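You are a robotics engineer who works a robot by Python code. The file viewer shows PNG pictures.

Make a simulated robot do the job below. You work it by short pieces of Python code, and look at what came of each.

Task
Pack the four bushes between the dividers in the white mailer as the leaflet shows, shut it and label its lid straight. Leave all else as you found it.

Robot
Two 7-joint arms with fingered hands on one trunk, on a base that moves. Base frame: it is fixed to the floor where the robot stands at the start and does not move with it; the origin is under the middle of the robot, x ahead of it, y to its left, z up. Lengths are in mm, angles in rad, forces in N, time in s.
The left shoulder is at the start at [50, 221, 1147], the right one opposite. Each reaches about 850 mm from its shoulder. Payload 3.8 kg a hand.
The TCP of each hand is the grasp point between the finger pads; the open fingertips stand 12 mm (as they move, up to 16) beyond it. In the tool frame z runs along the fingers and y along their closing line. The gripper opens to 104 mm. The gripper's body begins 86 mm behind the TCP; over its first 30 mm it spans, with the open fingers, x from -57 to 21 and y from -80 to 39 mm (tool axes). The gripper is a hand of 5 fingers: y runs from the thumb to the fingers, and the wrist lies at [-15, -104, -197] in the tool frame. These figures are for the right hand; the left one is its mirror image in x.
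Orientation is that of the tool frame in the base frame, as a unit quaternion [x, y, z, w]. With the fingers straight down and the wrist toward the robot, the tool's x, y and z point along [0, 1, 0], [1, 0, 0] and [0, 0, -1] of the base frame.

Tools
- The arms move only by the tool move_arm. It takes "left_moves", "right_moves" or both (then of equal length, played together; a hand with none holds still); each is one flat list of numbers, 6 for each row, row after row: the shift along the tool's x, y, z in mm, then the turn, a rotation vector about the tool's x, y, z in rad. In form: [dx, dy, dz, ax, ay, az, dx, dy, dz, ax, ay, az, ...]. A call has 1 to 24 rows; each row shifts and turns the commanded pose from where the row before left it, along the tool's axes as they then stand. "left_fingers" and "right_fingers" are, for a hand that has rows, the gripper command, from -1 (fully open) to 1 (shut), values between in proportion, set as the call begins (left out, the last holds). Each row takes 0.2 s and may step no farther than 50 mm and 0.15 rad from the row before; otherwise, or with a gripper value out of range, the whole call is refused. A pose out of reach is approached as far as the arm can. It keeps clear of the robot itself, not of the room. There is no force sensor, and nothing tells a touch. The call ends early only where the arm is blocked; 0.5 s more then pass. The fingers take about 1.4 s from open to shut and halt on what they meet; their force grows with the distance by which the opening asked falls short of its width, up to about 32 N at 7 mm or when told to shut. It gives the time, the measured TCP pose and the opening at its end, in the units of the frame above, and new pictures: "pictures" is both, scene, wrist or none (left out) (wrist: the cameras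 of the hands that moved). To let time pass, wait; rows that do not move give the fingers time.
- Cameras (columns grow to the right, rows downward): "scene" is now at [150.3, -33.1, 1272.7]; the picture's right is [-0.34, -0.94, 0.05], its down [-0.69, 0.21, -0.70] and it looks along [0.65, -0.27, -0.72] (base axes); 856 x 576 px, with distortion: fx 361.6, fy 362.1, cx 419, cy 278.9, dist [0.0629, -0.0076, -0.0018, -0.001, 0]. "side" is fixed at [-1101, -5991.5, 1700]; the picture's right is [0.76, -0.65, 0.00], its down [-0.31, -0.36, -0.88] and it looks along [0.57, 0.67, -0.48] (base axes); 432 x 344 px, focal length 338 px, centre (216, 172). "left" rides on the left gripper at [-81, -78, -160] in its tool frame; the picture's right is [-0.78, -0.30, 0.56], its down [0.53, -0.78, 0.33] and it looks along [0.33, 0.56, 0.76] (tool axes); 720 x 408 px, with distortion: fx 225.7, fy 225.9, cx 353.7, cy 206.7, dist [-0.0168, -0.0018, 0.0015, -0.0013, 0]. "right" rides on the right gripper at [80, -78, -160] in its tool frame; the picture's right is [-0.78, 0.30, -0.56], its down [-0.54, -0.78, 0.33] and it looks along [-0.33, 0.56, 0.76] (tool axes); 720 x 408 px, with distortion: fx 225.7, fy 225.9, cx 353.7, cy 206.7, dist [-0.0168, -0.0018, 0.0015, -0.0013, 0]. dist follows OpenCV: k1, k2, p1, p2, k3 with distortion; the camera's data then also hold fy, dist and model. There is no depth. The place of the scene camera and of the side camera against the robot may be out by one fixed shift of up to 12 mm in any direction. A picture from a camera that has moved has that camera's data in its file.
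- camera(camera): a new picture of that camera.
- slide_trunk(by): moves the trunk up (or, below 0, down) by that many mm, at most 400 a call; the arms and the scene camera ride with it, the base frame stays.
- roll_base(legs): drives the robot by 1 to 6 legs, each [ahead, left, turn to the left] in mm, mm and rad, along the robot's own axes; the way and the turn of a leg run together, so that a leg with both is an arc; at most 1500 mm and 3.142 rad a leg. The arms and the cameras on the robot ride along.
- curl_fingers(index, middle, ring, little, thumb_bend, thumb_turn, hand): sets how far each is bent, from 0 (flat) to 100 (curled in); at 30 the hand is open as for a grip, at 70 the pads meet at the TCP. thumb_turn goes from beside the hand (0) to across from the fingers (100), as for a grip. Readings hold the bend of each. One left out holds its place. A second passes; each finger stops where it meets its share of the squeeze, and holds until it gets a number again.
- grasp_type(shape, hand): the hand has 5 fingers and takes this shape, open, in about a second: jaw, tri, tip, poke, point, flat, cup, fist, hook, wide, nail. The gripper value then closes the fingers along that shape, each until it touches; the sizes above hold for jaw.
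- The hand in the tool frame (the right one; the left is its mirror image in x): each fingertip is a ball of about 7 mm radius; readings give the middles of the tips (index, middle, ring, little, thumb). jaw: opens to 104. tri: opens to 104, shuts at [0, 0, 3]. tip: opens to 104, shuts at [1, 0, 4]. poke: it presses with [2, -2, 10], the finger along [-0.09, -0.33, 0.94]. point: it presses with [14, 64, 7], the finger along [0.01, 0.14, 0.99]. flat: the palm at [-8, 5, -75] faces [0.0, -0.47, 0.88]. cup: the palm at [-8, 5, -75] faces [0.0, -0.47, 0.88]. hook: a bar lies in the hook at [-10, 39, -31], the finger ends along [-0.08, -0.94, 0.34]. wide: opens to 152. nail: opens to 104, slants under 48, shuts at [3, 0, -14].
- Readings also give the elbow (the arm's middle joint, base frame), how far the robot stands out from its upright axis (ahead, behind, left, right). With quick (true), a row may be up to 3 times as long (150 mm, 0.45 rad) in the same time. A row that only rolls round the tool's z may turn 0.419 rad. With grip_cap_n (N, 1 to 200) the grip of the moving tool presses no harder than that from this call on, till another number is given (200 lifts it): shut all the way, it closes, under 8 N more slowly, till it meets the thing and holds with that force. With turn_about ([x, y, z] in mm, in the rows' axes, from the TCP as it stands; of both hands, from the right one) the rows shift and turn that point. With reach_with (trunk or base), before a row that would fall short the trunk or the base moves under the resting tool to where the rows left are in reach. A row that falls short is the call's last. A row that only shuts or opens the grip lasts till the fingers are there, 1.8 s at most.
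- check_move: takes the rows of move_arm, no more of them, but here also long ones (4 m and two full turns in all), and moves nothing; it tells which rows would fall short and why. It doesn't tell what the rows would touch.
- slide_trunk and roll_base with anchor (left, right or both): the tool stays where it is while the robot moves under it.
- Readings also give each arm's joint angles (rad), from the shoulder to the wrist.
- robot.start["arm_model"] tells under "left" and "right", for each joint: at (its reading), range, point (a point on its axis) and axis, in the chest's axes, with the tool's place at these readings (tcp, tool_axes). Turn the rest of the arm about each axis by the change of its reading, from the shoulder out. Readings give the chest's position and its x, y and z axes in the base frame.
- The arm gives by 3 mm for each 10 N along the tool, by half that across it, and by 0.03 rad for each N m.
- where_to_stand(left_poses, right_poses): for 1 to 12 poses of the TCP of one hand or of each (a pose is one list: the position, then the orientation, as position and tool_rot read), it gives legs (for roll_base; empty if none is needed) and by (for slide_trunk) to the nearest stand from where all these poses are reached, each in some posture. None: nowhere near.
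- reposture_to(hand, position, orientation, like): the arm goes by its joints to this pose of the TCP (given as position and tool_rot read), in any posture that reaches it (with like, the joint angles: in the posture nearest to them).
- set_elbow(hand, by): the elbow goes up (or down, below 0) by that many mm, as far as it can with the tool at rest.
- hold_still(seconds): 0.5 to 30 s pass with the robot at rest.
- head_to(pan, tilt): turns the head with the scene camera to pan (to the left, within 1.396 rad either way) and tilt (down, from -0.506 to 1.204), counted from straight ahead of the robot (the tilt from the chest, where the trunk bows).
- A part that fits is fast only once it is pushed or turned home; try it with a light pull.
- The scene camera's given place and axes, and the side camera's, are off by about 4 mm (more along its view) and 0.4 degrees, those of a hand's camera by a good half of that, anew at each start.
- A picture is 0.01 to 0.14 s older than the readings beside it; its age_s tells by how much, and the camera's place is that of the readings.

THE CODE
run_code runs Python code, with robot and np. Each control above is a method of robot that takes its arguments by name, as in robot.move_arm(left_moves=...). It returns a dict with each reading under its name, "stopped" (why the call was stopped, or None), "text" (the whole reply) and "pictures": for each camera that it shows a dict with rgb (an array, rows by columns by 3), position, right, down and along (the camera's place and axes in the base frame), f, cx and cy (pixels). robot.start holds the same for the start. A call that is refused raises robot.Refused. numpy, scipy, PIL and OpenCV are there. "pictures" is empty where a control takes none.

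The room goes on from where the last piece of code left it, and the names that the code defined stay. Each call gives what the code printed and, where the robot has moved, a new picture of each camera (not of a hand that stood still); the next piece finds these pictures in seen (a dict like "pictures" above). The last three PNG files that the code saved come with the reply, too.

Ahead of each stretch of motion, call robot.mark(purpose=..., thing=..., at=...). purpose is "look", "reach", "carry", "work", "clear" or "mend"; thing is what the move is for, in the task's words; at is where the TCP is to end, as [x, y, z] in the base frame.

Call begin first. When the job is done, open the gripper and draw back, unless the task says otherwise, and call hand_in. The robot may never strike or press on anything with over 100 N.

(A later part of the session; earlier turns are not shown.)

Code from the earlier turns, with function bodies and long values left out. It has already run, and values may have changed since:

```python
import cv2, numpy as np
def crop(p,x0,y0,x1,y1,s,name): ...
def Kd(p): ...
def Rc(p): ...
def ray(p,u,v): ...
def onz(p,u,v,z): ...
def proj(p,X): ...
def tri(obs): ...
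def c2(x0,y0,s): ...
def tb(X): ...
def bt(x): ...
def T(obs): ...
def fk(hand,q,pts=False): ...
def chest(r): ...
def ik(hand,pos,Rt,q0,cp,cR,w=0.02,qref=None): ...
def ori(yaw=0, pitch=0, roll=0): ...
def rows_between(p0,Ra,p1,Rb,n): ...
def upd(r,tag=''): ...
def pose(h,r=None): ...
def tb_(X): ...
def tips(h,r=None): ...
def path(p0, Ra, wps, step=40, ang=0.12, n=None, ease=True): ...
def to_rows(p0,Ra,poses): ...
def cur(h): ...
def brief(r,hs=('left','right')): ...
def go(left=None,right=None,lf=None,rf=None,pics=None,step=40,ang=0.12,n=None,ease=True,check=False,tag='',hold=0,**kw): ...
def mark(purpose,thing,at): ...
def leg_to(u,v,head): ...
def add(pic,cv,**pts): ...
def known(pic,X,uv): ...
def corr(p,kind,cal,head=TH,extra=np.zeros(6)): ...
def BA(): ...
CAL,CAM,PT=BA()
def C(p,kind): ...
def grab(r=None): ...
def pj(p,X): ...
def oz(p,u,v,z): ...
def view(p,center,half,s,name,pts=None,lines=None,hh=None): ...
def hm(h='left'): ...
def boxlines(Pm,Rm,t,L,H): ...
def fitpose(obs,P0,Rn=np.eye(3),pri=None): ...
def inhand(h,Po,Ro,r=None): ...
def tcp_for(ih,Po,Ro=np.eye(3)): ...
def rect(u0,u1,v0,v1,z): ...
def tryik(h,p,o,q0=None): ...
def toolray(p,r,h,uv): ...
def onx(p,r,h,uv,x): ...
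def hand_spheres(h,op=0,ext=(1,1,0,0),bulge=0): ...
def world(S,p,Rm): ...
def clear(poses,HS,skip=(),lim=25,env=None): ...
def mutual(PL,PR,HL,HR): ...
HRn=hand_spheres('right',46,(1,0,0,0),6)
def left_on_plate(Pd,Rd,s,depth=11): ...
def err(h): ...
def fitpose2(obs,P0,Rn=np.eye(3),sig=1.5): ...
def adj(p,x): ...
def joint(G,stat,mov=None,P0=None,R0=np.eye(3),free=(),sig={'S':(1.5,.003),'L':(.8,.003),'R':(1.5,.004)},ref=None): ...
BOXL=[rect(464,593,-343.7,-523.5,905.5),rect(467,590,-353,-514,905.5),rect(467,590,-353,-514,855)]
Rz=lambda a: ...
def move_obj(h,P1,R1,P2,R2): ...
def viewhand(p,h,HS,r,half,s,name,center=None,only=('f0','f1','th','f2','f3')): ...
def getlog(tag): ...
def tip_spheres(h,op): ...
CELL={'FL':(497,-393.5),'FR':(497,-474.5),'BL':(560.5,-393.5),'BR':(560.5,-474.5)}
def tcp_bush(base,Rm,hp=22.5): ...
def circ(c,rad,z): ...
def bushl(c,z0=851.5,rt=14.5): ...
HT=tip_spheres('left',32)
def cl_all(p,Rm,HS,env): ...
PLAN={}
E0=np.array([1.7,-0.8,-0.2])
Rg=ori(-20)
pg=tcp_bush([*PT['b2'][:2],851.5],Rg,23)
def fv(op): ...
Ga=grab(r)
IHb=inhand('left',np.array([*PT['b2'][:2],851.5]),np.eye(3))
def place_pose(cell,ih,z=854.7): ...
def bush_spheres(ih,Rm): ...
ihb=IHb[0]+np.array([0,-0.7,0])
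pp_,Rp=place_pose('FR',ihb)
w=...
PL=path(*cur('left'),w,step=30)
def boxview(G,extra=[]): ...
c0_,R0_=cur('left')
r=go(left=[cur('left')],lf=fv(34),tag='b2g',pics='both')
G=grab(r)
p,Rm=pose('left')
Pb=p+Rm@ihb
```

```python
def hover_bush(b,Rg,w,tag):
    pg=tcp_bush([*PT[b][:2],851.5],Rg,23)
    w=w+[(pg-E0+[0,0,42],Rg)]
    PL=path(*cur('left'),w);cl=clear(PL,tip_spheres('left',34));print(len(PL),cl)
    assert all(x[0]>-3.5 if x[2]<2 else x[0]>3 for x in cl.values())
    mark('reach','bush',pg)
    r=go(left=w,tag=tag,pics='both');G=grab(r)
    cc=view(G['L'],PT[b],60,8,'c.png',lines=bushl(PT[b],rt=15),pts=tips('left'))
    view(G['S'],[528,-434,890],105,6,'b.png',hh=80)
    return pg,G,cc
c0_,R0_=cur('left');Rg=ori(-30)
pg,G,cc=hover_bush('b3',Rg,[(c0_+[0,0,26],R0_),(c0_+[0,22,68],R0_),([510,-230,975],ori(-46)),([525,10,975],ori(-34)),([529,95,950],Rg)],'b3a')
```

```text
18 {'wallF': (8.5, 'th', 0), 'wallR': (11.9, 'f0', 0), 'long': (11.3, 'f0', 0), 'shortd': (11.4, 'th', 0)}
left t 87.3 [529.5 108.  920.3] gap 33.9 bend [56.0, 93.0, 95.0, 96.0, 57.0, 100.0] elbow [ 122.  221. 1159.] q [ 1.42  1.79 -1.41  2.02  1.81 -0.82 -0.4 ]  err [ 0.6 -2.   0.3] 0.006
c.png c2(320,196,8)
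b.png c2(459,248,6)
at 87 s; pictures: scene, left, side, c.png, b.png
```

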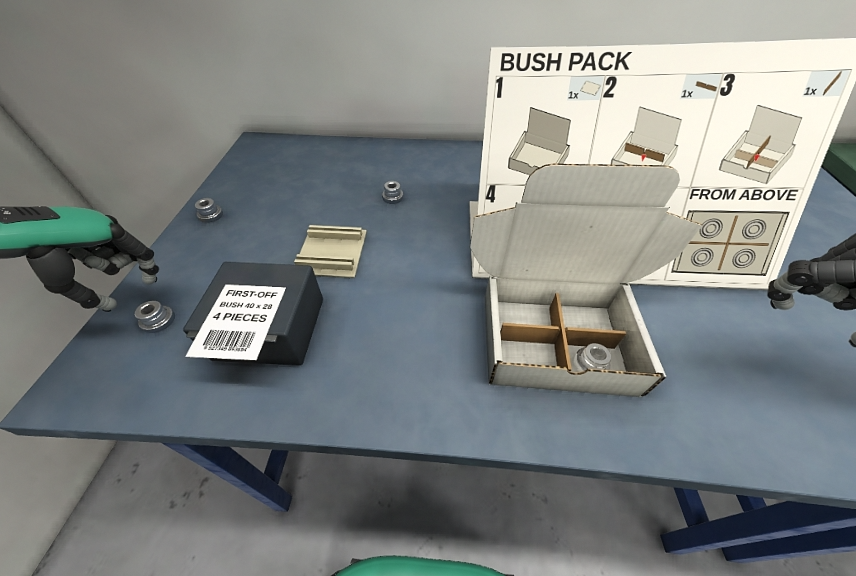

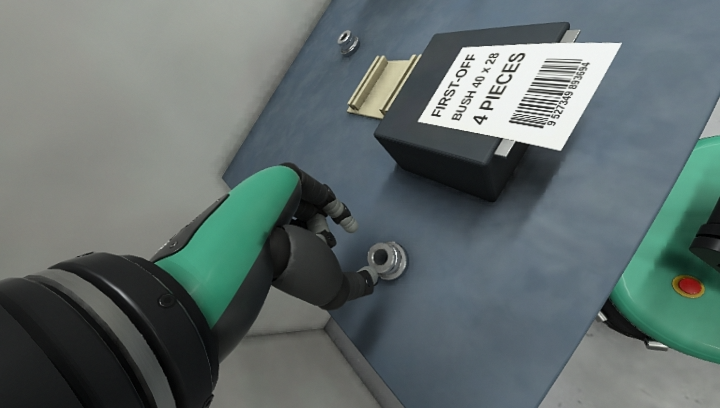

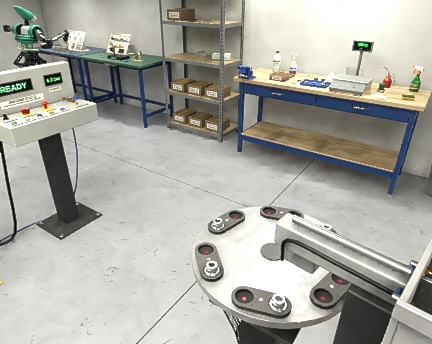

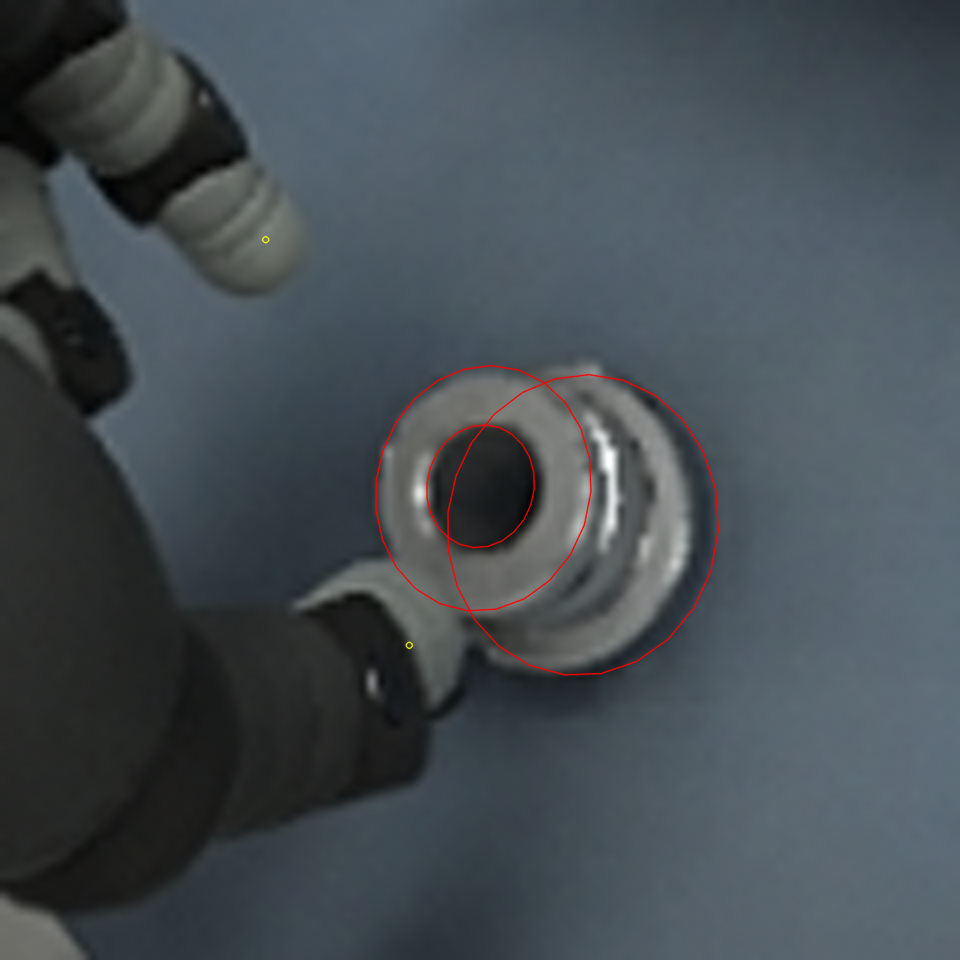

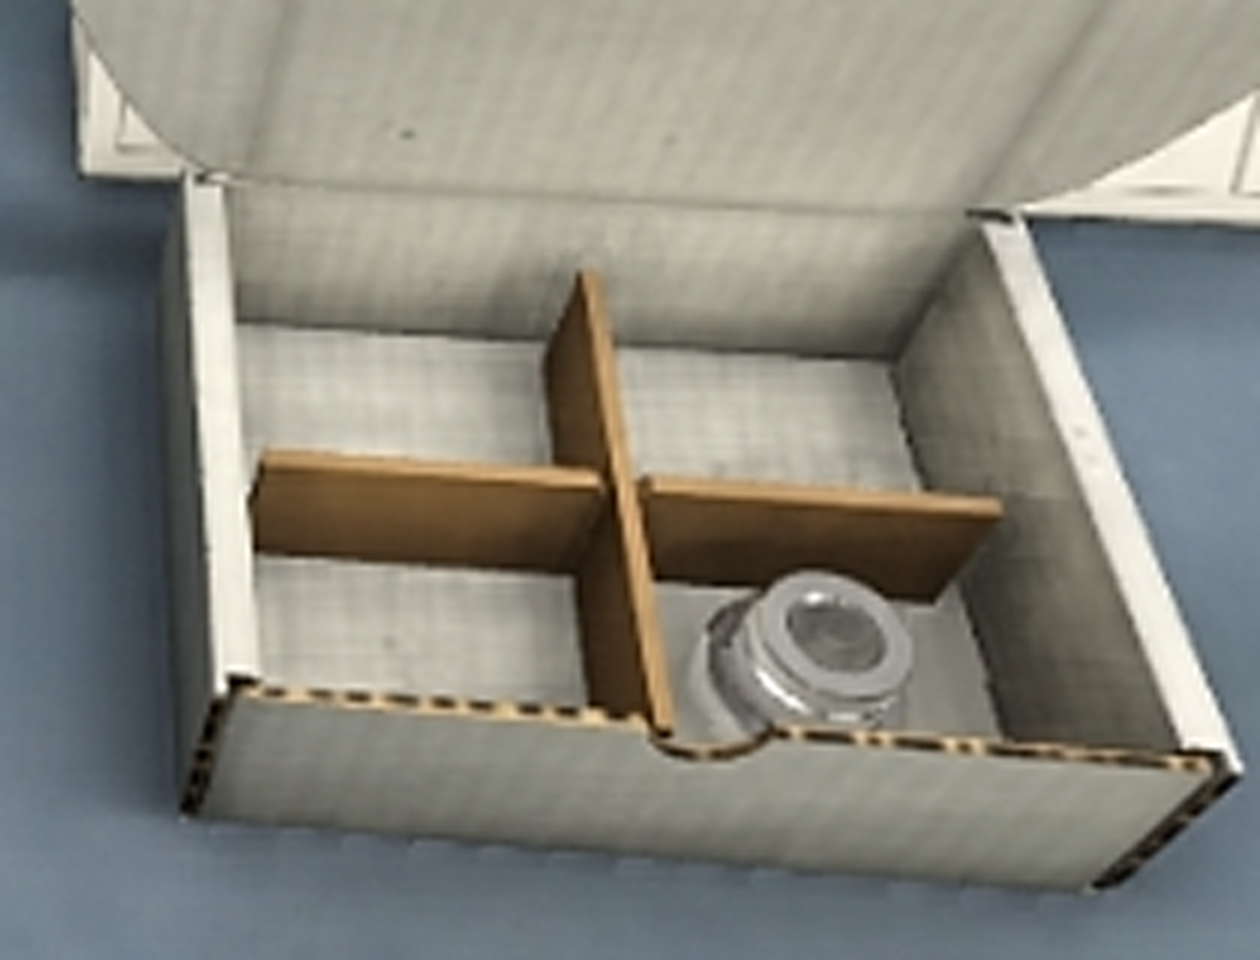

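```python
def grip_bush(b,pg,Rg,e,tag):
    r=go(left=[(pg-e,Rg)],lf=fv(46),step=12,tag=tag+'b');print(tips('left')[[0,4]].round(1))
    r=go(left=[cur('left')],lf=1,grip_cap_n=12,tag=tag+'c',pics='wrist');hm()
    assert 22<r['left_finger_gap']<31
    ih=inhand('left',np.array([*PT[b][:2],851.5]),np.eye(3))[0];tp=np.array(r['left_fingertips']);ih[1]=(tp[0,1]+tp[4,1])/2;print('in hand',ih.round(1))
    return ih
def carry_bush(cell,ih,w,tag,hover=40,last=(0,35,68)):
    pp_,Rp=place_pose(cell,ih)
    w=w+[(pp_-E1+np.array(last),Rp),(pp_-E1+[0,0,hover],Rp)]
    PL=path(*cur('left'),w,step=31);cl=clear(PL,tip_spheres('left',26));cb_=clear(PL[3:],bush_spheres(ih,Rp));print(len(PL),cl,cb_,mutual(PL,[pose('right')]*len(PL),HT,HRn))
    assert all(x[0]>3 for x in list(cl.values())+list(cb_.values()))
    mark('carry','bush',pp_)
    r=go(left=w,step=31,n=min(24,len(PL)),tag=tag,pics='both');hm()
    G=grab(r);p,Rm=pose('left');Pb=p+Rm@ih;print('bush',Pb.round(1),'target',(pp_+Rp@ih).round(1))
    boxview(G,bushl(Pb,Pb[2],15));return G
E1=np.array([2.1,-1.2,-0.2])
ihb=grip_bush('b3',pg,Rg,np.array([0.8,-1.5,0]),'b3')
c0_,R0_=cur('left')
G=carry_bush('FL',ihb,[(c0_+[0,0,30],R0_),(c0_+[0,-20,92],R0_),([520,-40,982],ori(-38)),([505,-230,970],ori(-49))],'b3e')
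```

```text
left t 88.7 [531.6 109.5 878.5] gap 44.2 bend [52.0, 93.0, 95.0, 96.0, 54.0, 100.0] elbow [ 132.  220. 1158.] q [ 1.36  1.76 -1.47  1.99  1.79 -0.7  -0.43]  err [ 1.8 -1.2  0.7] 0.006
[[557.5  95.3 874.6]
 [505.1 125.3 875.7]]
left t 90.5 [531.5 109.5 878. ] gap 25.2 bend [62.0, 97.0, 99.0, 100.0, 60.0, 100.0] elbow [ 132.  220. 1158.] q [ 1.36  1.76 -1.47  1.99  1.79 -0.7  -0.43]  err [ 1.7 -1.2  0.2] 0.006
tip [62.0, 97.0, 99.0, 100.0, 60.0, 100.0] [[-0.6, 17.7, 3.8], [8.0, -3.5, -53.2], [24.5, -6.8, -61.5], [35.5, -7.3, -67.4], [0.4, -20.5, 2.9]] 25.2
in hand [-0.8 -1.4 26.5]
21 {'wallF': (16.9, 'th', 20), 'wallL': (20.5, 'th', 19), 'long': (24.8, 'f0', 20)} {'wallL': (11.8, 'bush', 16), 'wallF': (11.7, 'bush', 17), 'long': (10.9, 'bush', 17), 'shortd': (18.8, 'bush', 17)} (148.2, 'f0', 'f0', 20)
left t 95.2 [ 501.  -395.1  921.9] gap 24.9 bend [62.0, 100.0, 100.0, 100.0, 60.0, 100.0] elbow [ 430.   26. 1096.] q [ 1.52  0.43 -1.49  2.04  0.99 -1.16  0.74]  err [1.4 0.2 0.5] 0.007
tip [62.0, 100.0, 100.0, 100.0, 60.0, 100.0] [[-0.3, 18.0, 4.4], [7.7, -2.7, -57.9], [25.5, -5.0, -65.5], [37.2, -5.5, -70.4], [0.4, -20.5, 2.9]] 24.9
bush [ 499.8 -394.4  895.4] target [ 500.4 -395.8  854.7]
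a.png c2(246,86,6)
b.png c2(460,244,5)
c.png c2(240,134,4)
at 95 s; pictures: scene, left, side, a.png, b.png, c.png
```

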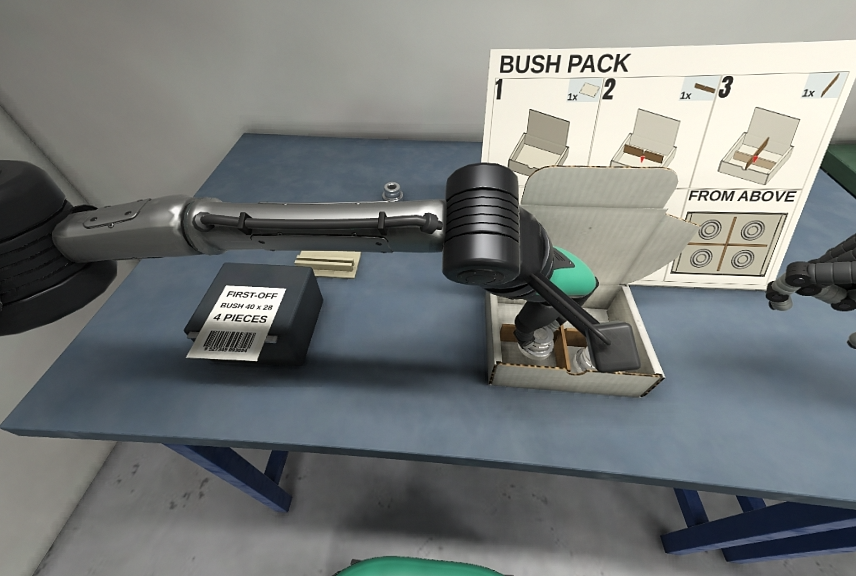

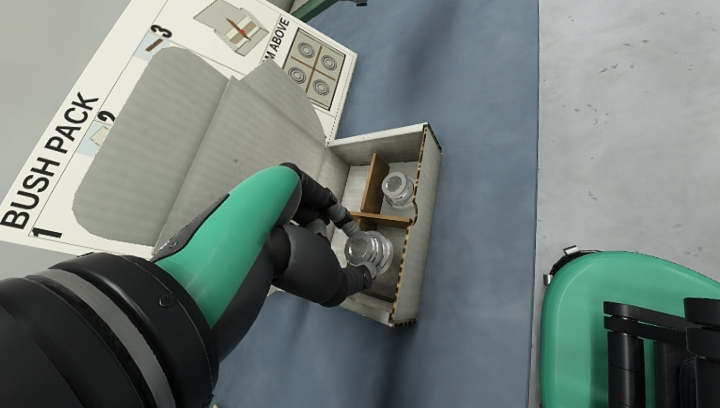

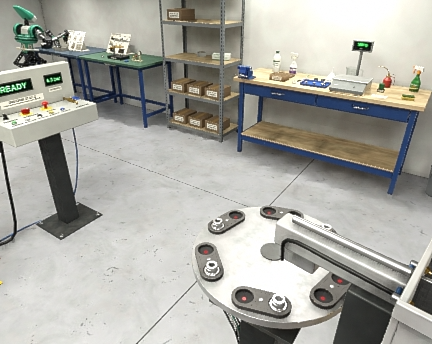

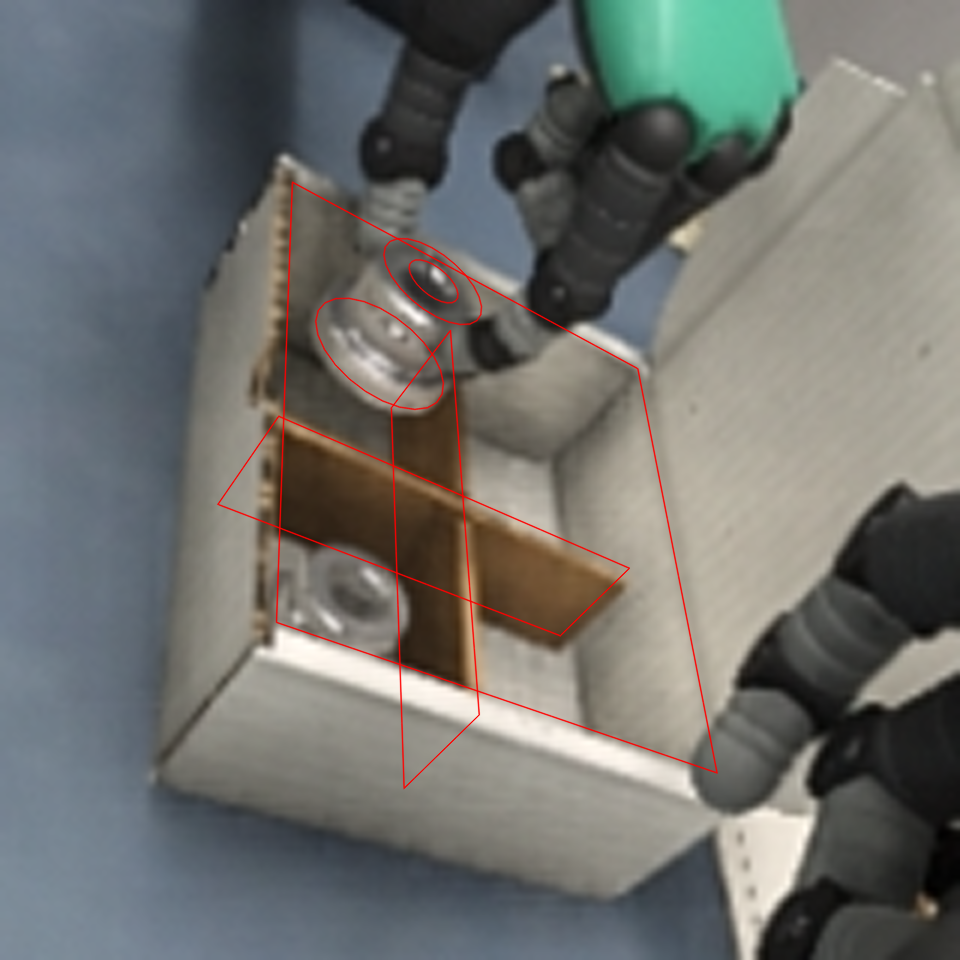

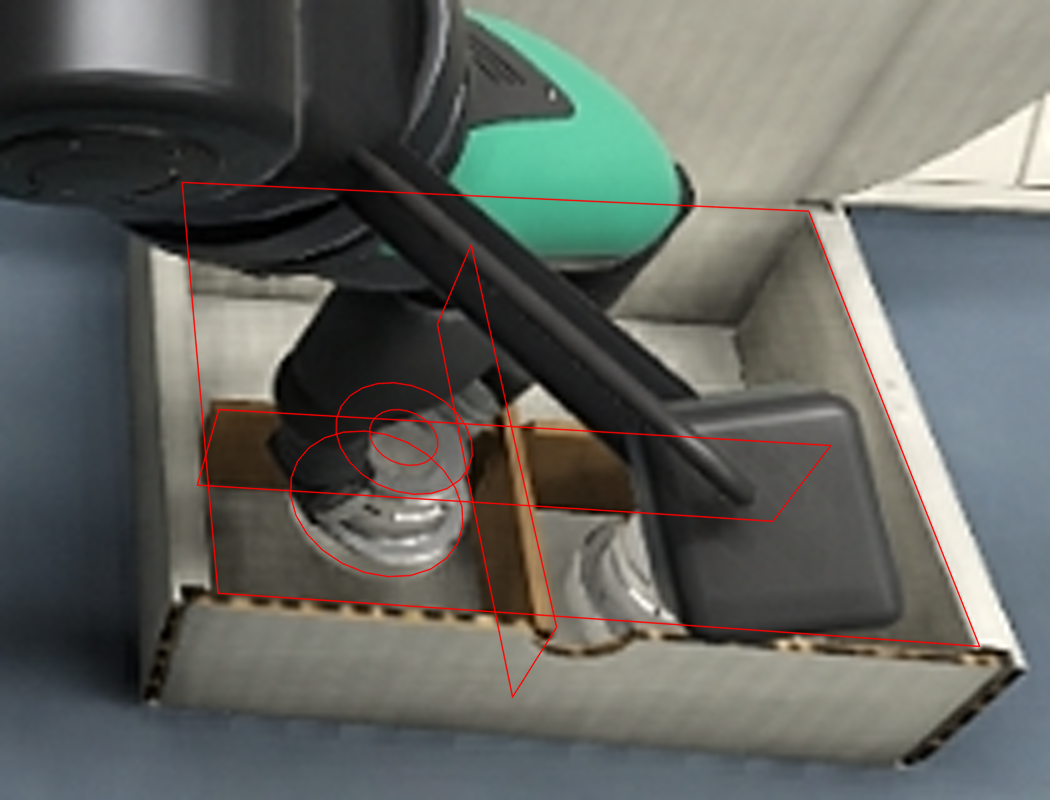

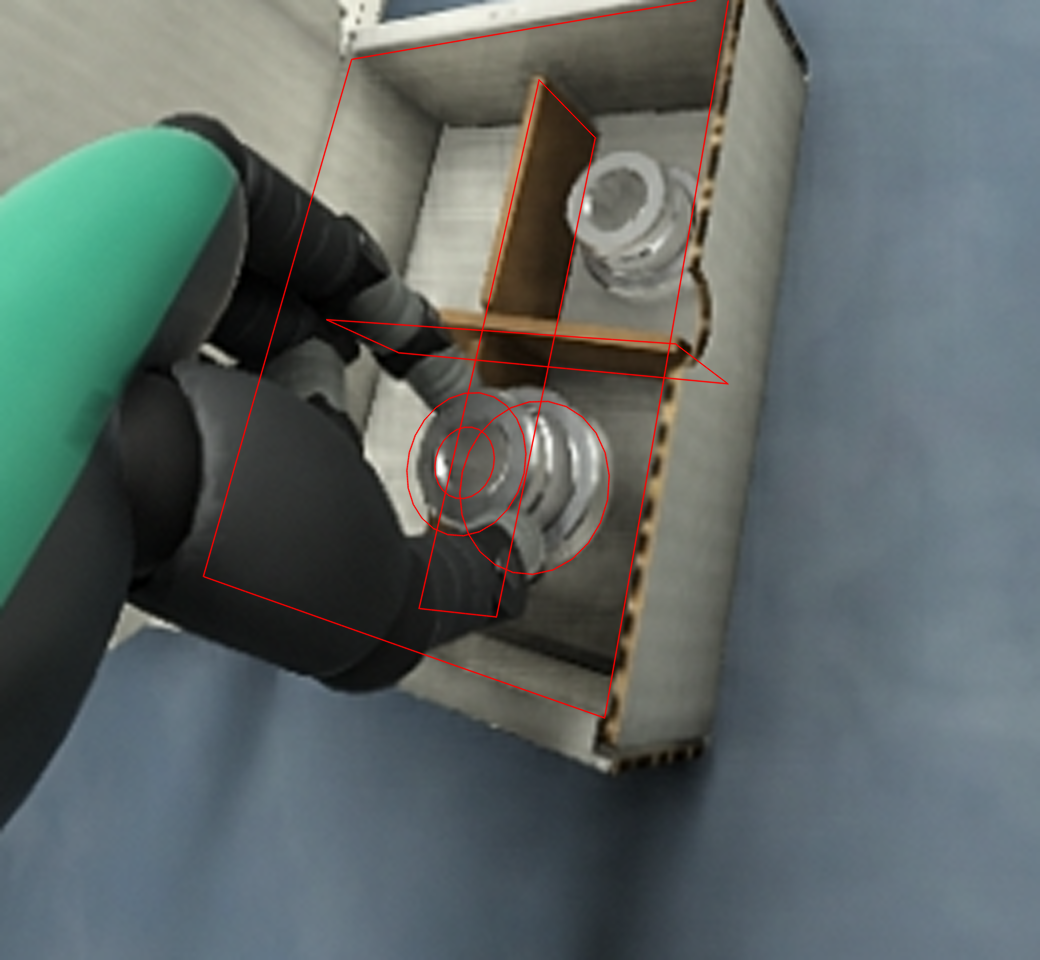

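```python
c0_,R0_=cur('left')
r=go(left=[(c0_+[-0.3,-0.5,-40.2],R0_)],step=12,tag='b3f')
mark('clear','bush',c0_)
r=go(left=[cur('left')],lf=fv(33),tag='b3g',pics='wrist');hm()
G=grab(r);p,Rm=pose('left');Pb=p+Rm@ihb;print(Pb)
view(G['L'],p+[0,0,-25],130,4,'a.png',hh=120,lines=bushl(Pb,Pb[2],15))
assert r['left_finger_gap']>31
c0_,R0_=cur('left');Rg=ori(-22,0,PLAN['BL'][1])
pg,G,cc=hover_bush('b1',Rg,[(c0_+[0,0,26],R0_),(c0_+[0,22,68],R0_),([540,-220,975],ori(-46,0,8)),([680,20,975],ori(-30,0,25)),([748,125,945],Rg)],'b1a')
```

```text
left t 96.5 [ 501.1 -396.7  881.1] gap 24.9 bend [62.0, 100.0, 100.0, 100.0, 60.0, 100.0] elbow [ 423.   25. 1074.] q [ 1.45  0.43 -1.54  2.02  0.89 -1.1   0.75]  err [ 1.7 -0.9 -0.1] 0.007
left t 98.1 [ 500.9 -396.9  881.3] gap 32.5 bend [57.0, 95.0, 97.0, 98.0, 57.0, 100.0] elbow [ 423.   25. 1074.] q [ 1.45  0.43 -1.54  2.02  0.89 -1.1   0.75]  err [ 1.5 -1.1  0.1] 0.007
tip [57.0, 95.0, 97.0, 98.0, 57.0, 100.0] [[0.2, 24.2, 3.8], [7.9, -3.4, -50.0], [24.8, -6.5, -58.7], [37.6, -7.7, -65.2], [0.7, -25.1, 2.9]] 32.5
[ 499.69663764 -396.23307763  854.79434672]
a.png c2(242,133,4)
18 {'wallF': (8.5, 'th', 0), 'wallL': (12.4, 'th', 0), 'long': (10.9, 'f0', 0), 'shortd': (12.7, 'f0', 0)}
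left t 102.4 [756.9 139.3 921. ] gap 32.6 bend [56.0, 93.0, 95.0, 96.0, 57.0, 100.0] elbow [ 309.  177. 1121.] q [ 1.5   1.11 -1.44  1.48  0.89 -0.85  0.03]  err [1.3 0.2 1.5] 0.003
c.png c2(334,185,8)
b.png c2(458,249,6)
at 102 s; pictures: scene, left, side, a.png, c.png, b.png
```

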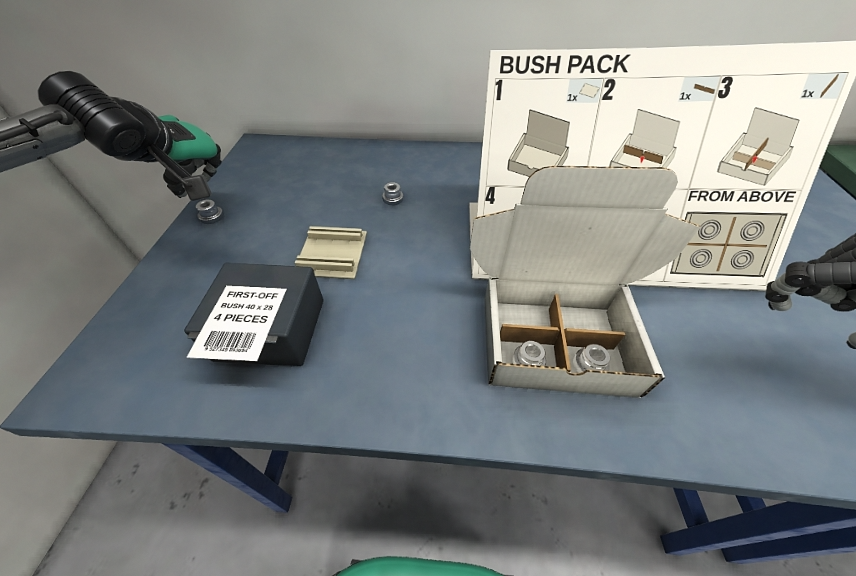

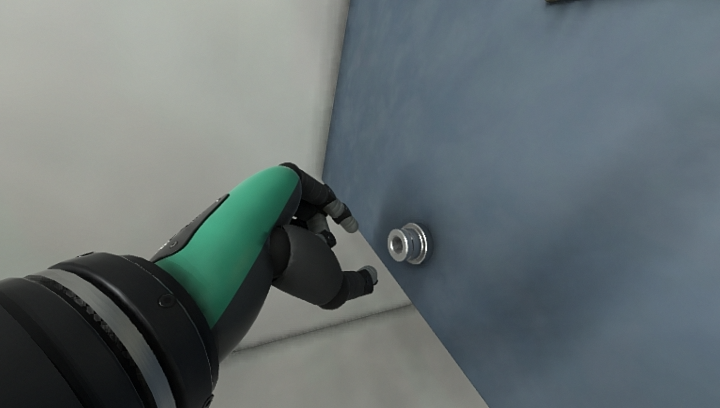

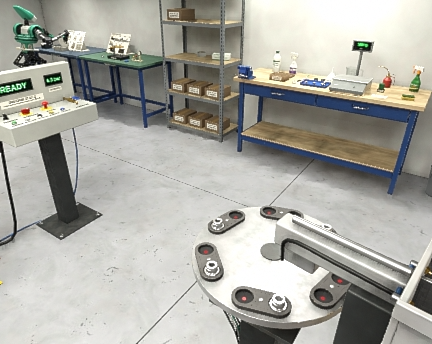

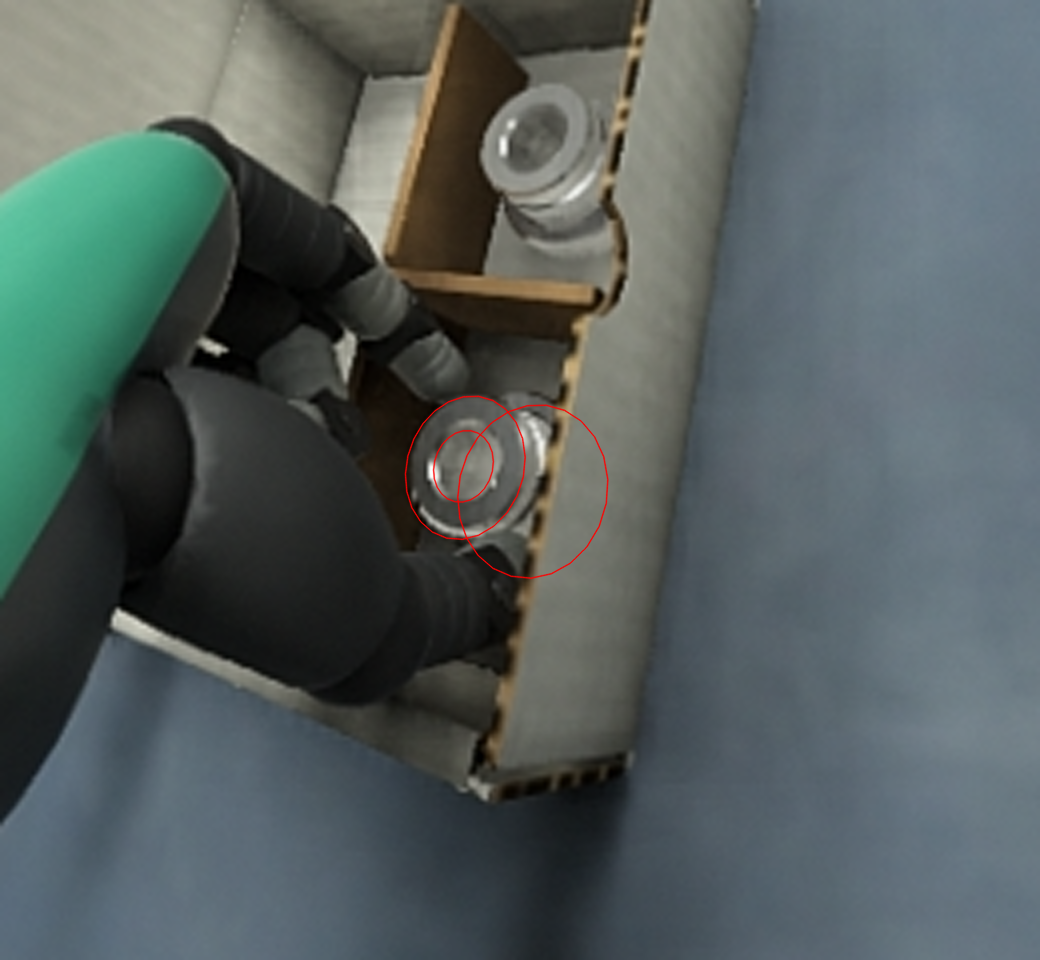

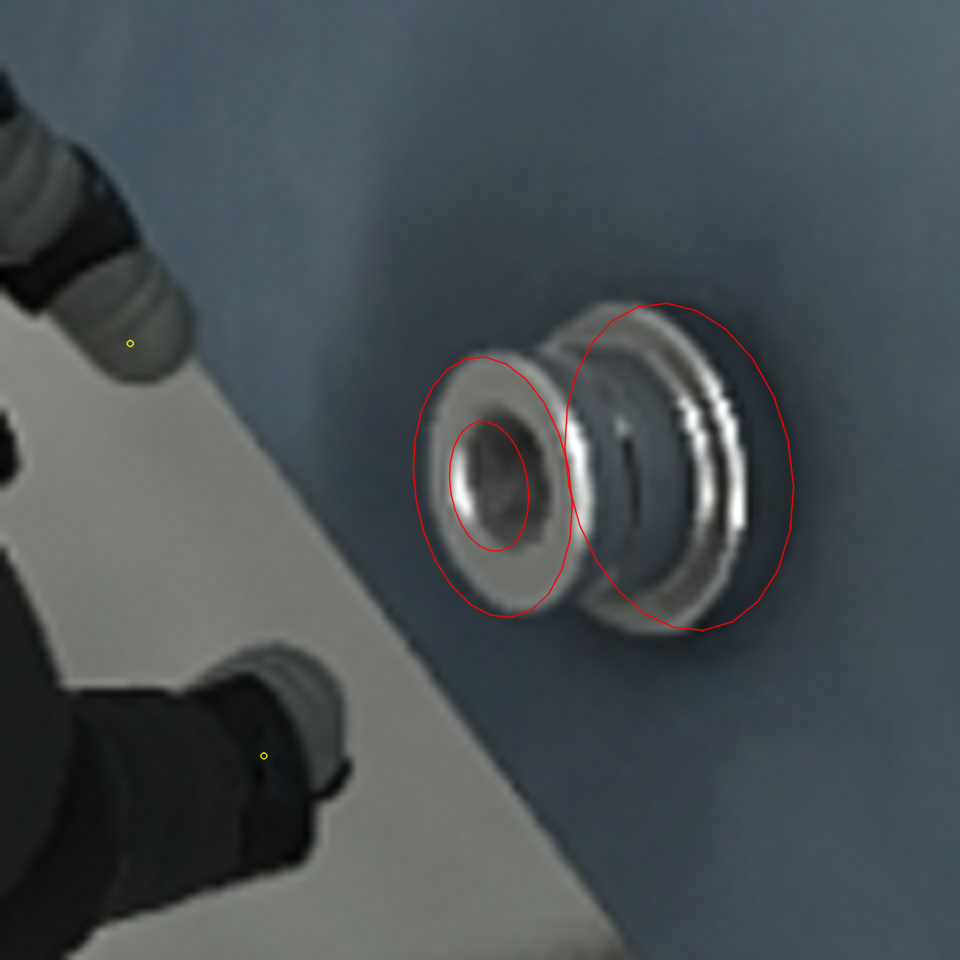

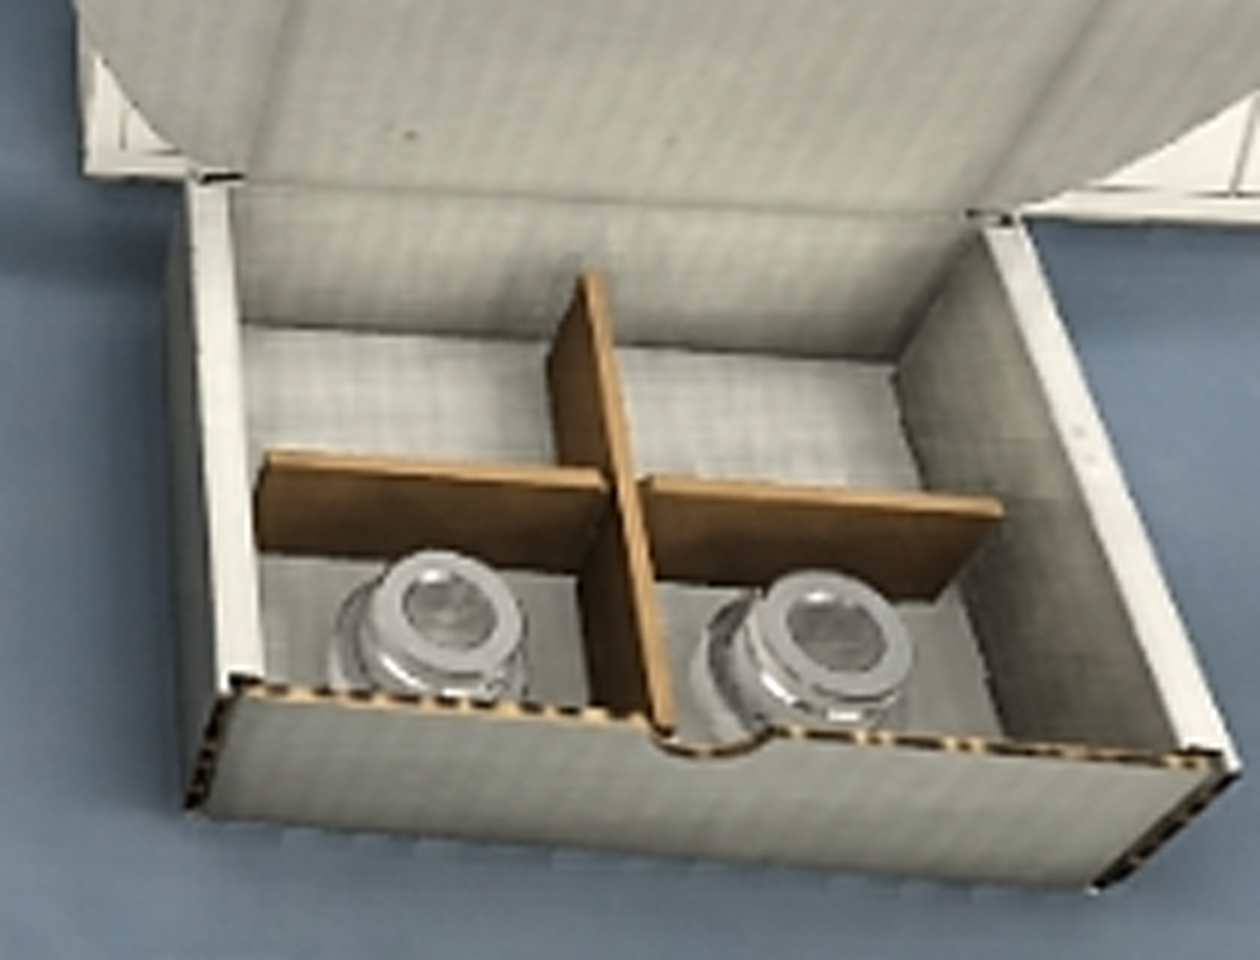

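```python
X_=oz(G['L'],*cc(503,480),879.5);print(X_,PT['b1']);PT['b1'][:2]=(PT['b1'][:2]+X_[:2])/2
pg=tcp_bush([*PT['b1'][:2],851.5],Rg,23)
ihb=grip_bush('b1',pg,Rg,np.array([1.3,-0.2,1.3]),'b1')
c0_,R0_=cur('left');ro=PLAN['BL'][1]
G=carry_bush('BL',ihb,[(c0_+[0,0,28],R0_),([715,70,950],ori(-27,0,ro)),([615,-130,978],ori(-45,0,ro)),([545,-270,965],ori(-62,0,ro))],'b1e',last=(-10,25,68))
```

```text
[755.9 137.5 879.5] [757.94458354 139.89210053 879.96383396]
left t 103.7 [755.4 136.2 877.3] gap 43.8 bend [52.0, 93.0, 95.0, 96.0, 54.0, 100.0] elbow [ 313.  175. 1105.] q [ 1.42  1.09 -1.46  1.45  0.81 -0.78  0.1 ]  err [ 0.4 -1.1  1.3] 0.003
[[783.3 126.5 873.8]
 [726.8 149.1 874.4]]
left t 105.5 [755.4 136.3 877.3] gap 22.8 bend [61.0, 97.0, 99.0, 100.0, 60.0, 100.0] elbow [ 313.  175. 1105.] q [ 1.42  1.09 -1.46  1.45  0.81 -0.78  0.1 ]  err [ 0.5 -1.   1.3] 0.003
tip [61.0, 97.0, 99.0, 100.0, 60.0, 100.0] [[-0.5, 17.8, 4.6], [9.2, -3.6, -52.3], [25.2, -7.0, -60.6], [36.2, -8.2, -66.7], [-0.5, -20.6, 3.7]] 22.8
in hand [-11.8  -1.4  23.1]
22 {'flaps': (7.0, 'f3', 21), 'lid': (7.5, 'f3', 21), 'wallL': (15.7, 'th', 21), 'wallB': (20.2, 'f0', 21)} {'flaps': (15.7, 'bush', 17), 'wallL': (9.6, 'bush', 17), 'lid': (12.7, 'bush', 18), 'wallB': (11.0, 'bush', 18), 'long': (11.4, 'bush', 18), 'shortd': (23.3, 'bush', 18)} (135.5, 'palm', 'f0', 21)
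left t 110.4 [ 559.5 -394.6  921.3] gap 22.3 bend [62.0, 100.0, 100.0, 100.0, 61.0, 100.0] elbow [ 4.350e+02 -1.000e+00  1.097e+03] q [ 1.54  0.34 -1.58  2.01  0.61 -1.24  0.41]  err [ 1.8 -2.1  0.6] 0.006
tip [62.0, 100.0, 100.0, 100.0, 61.0, 100.0] [[-0.3, 16.6, 3.6], [8.8, -1.5, -58.5], [24.4, -3.9, -66.3], [37.1, -4.5, -70.4], [0.6, -20.1, 3.5]] 22.3
bush [ 561.5 -392.3  895.5] target [ 562.  -391.4  854.7]
a.png c2(246,86,6)
b.png c2(461,243,5)
c.png c2(251,126,4)
at 110 s; pictures: scene, left, side, a.png, b.png, c.png
```

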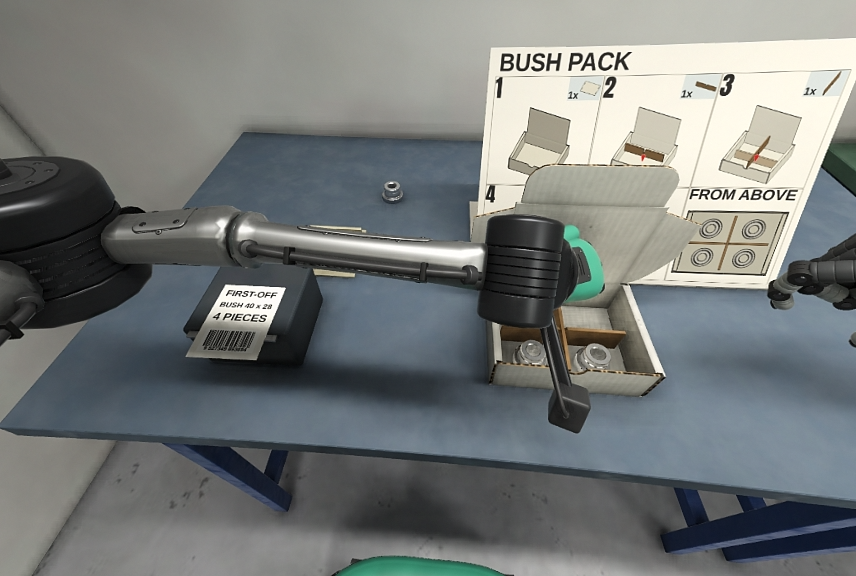

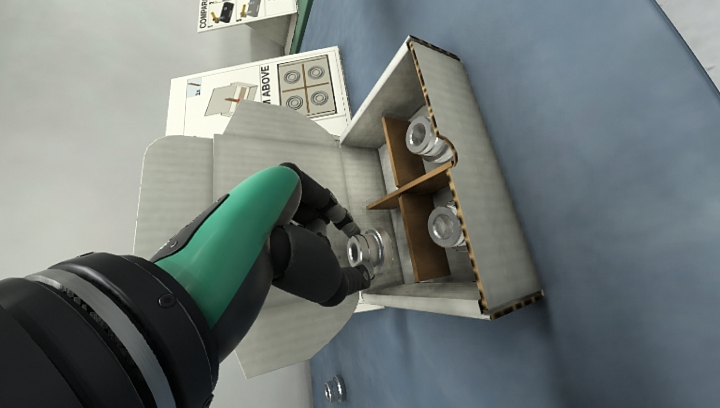

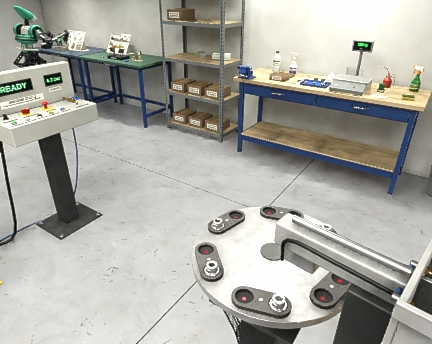

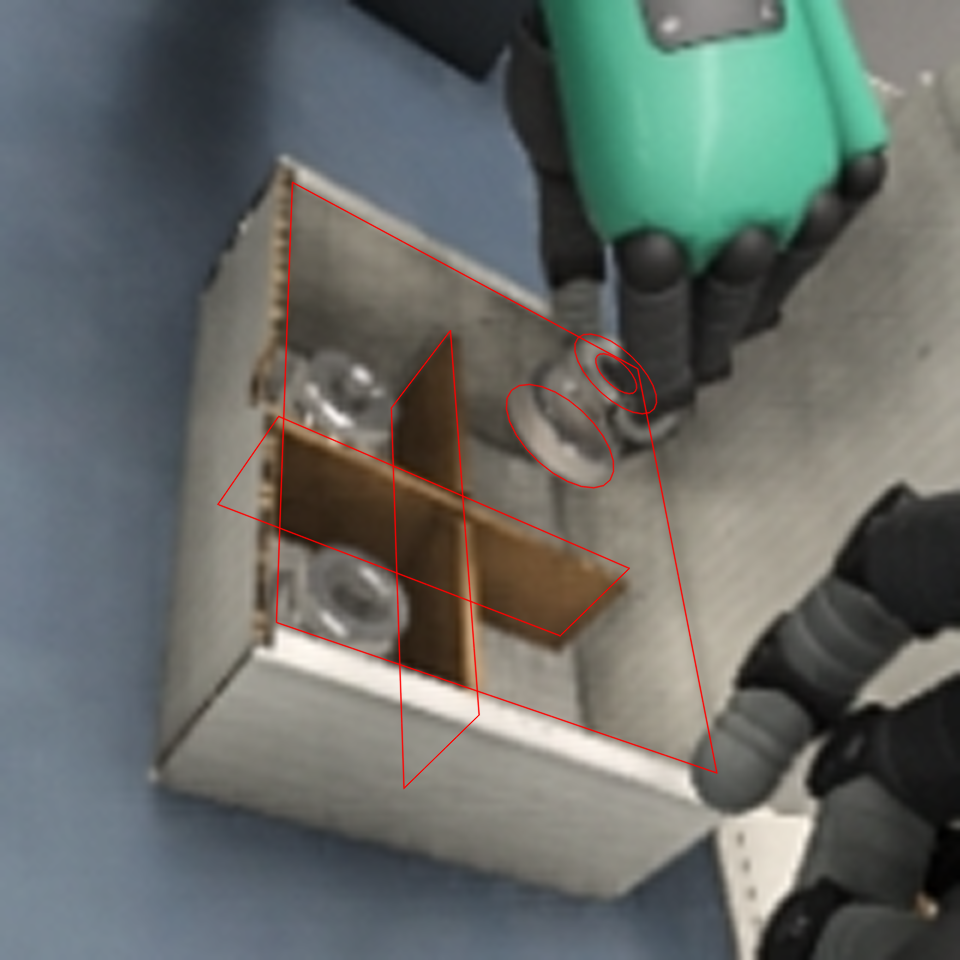

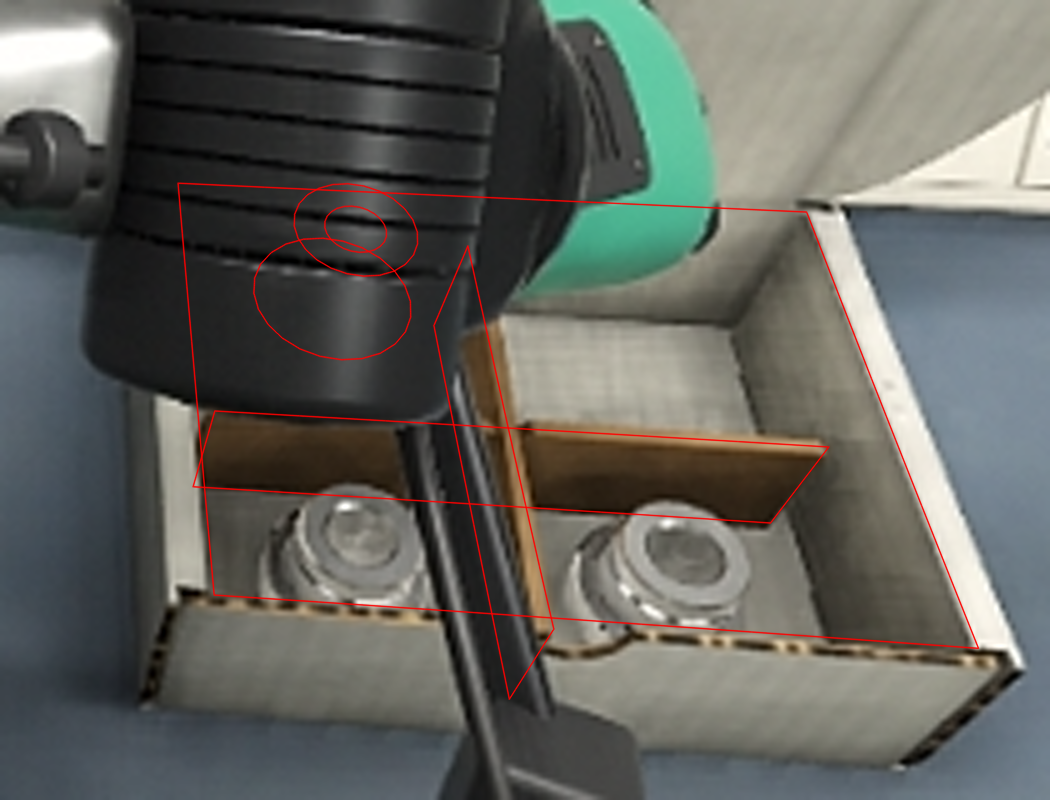

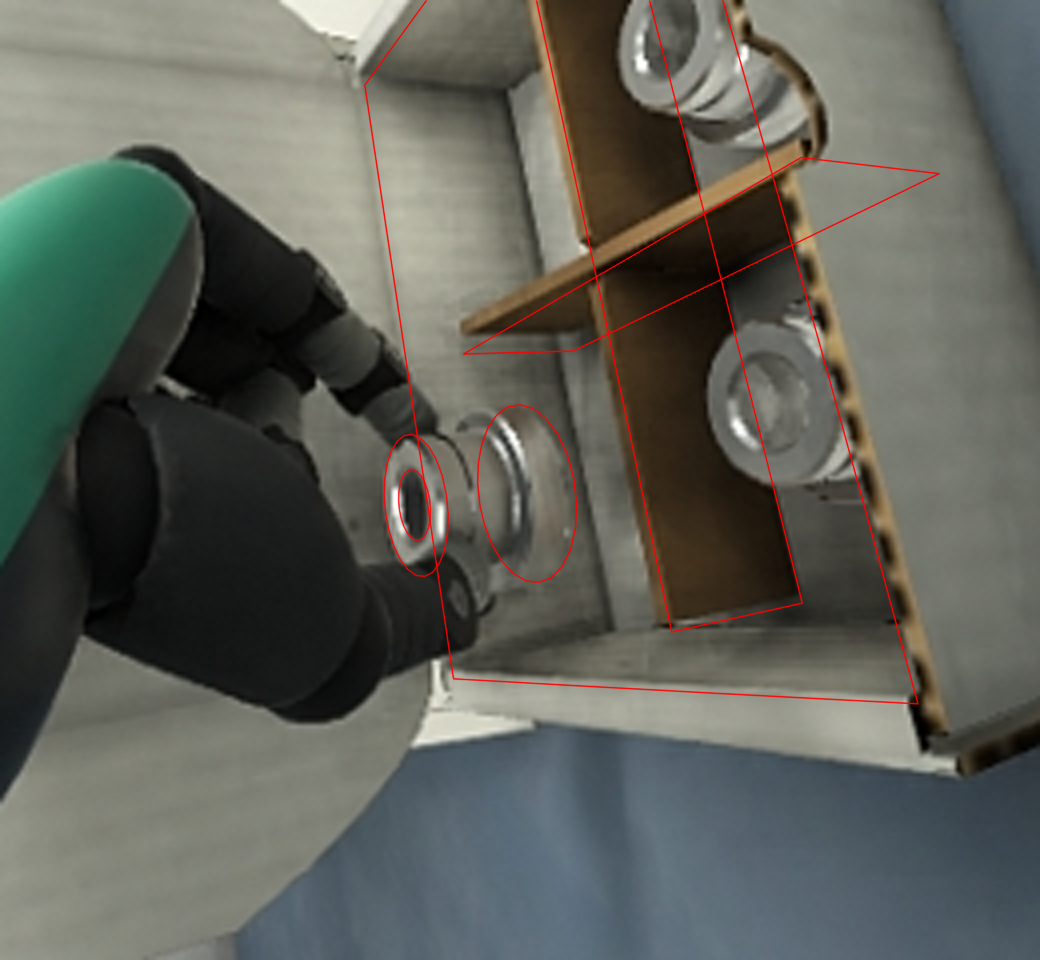

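```python
c0_,R0_=cur('left')
r=go(left=[(c0_+[0,-0.5,-40.3],R0_)],step=11,tag='b1f')
mark('clear','bush',c0_)
r=go(left=[cur('left')],lf=fv(33),tag='b1g',pics='both');hm()
G=grab(r);p,Rm=pose('left');Pb=p+Rm@ihb;print(Pb)
ca,cb,cc=boxview(G,bushl(Pb,Pb[2],15))
```

```text
left t 111.7 [ 558.6 -394.4  881.5] gap 22.4 bend [62.0, 100.0, 100.0, 100.0, 60.0, 100.0] elbow [ 434.   -2. 1075.] q [ 1.46  0.34 -1.63  1.98  0.51 -1.19  0.44]  err [ 0.9 -1.4  1.1] 0.006
left t 113.3 [ 558.5 -394.2  882. ] gap 32.2 bend [56.0, 95.0, 97.0, 98.0, 57.0, 100.0] elbow [ 434.   -2. 1075.] q [ 1.46  0.34 -1.63  1.98  0.51 -1.19  0.44]  err [ 0.7 -1.2  1.6] 0.006
tip [56.0, 95.0, 97.0, 98.0, 57.0, 100.0] [[-0.2, 23.2, 3.9], [9.1, -5.3, -50.6], [24.2, -5.9, -58.7], [35.5, -7.8, -63.7], [-0.1, -25.1, 3.7]] 32.2
[ 560.57008607 -391.99154163  856.18640442]
a.png c2(246,86,6)
b.png c2(461,243,5)
c.png c2(252,125,4)
at 113 s; pictures: scene, left, side, a.png, b.png, c.png
```

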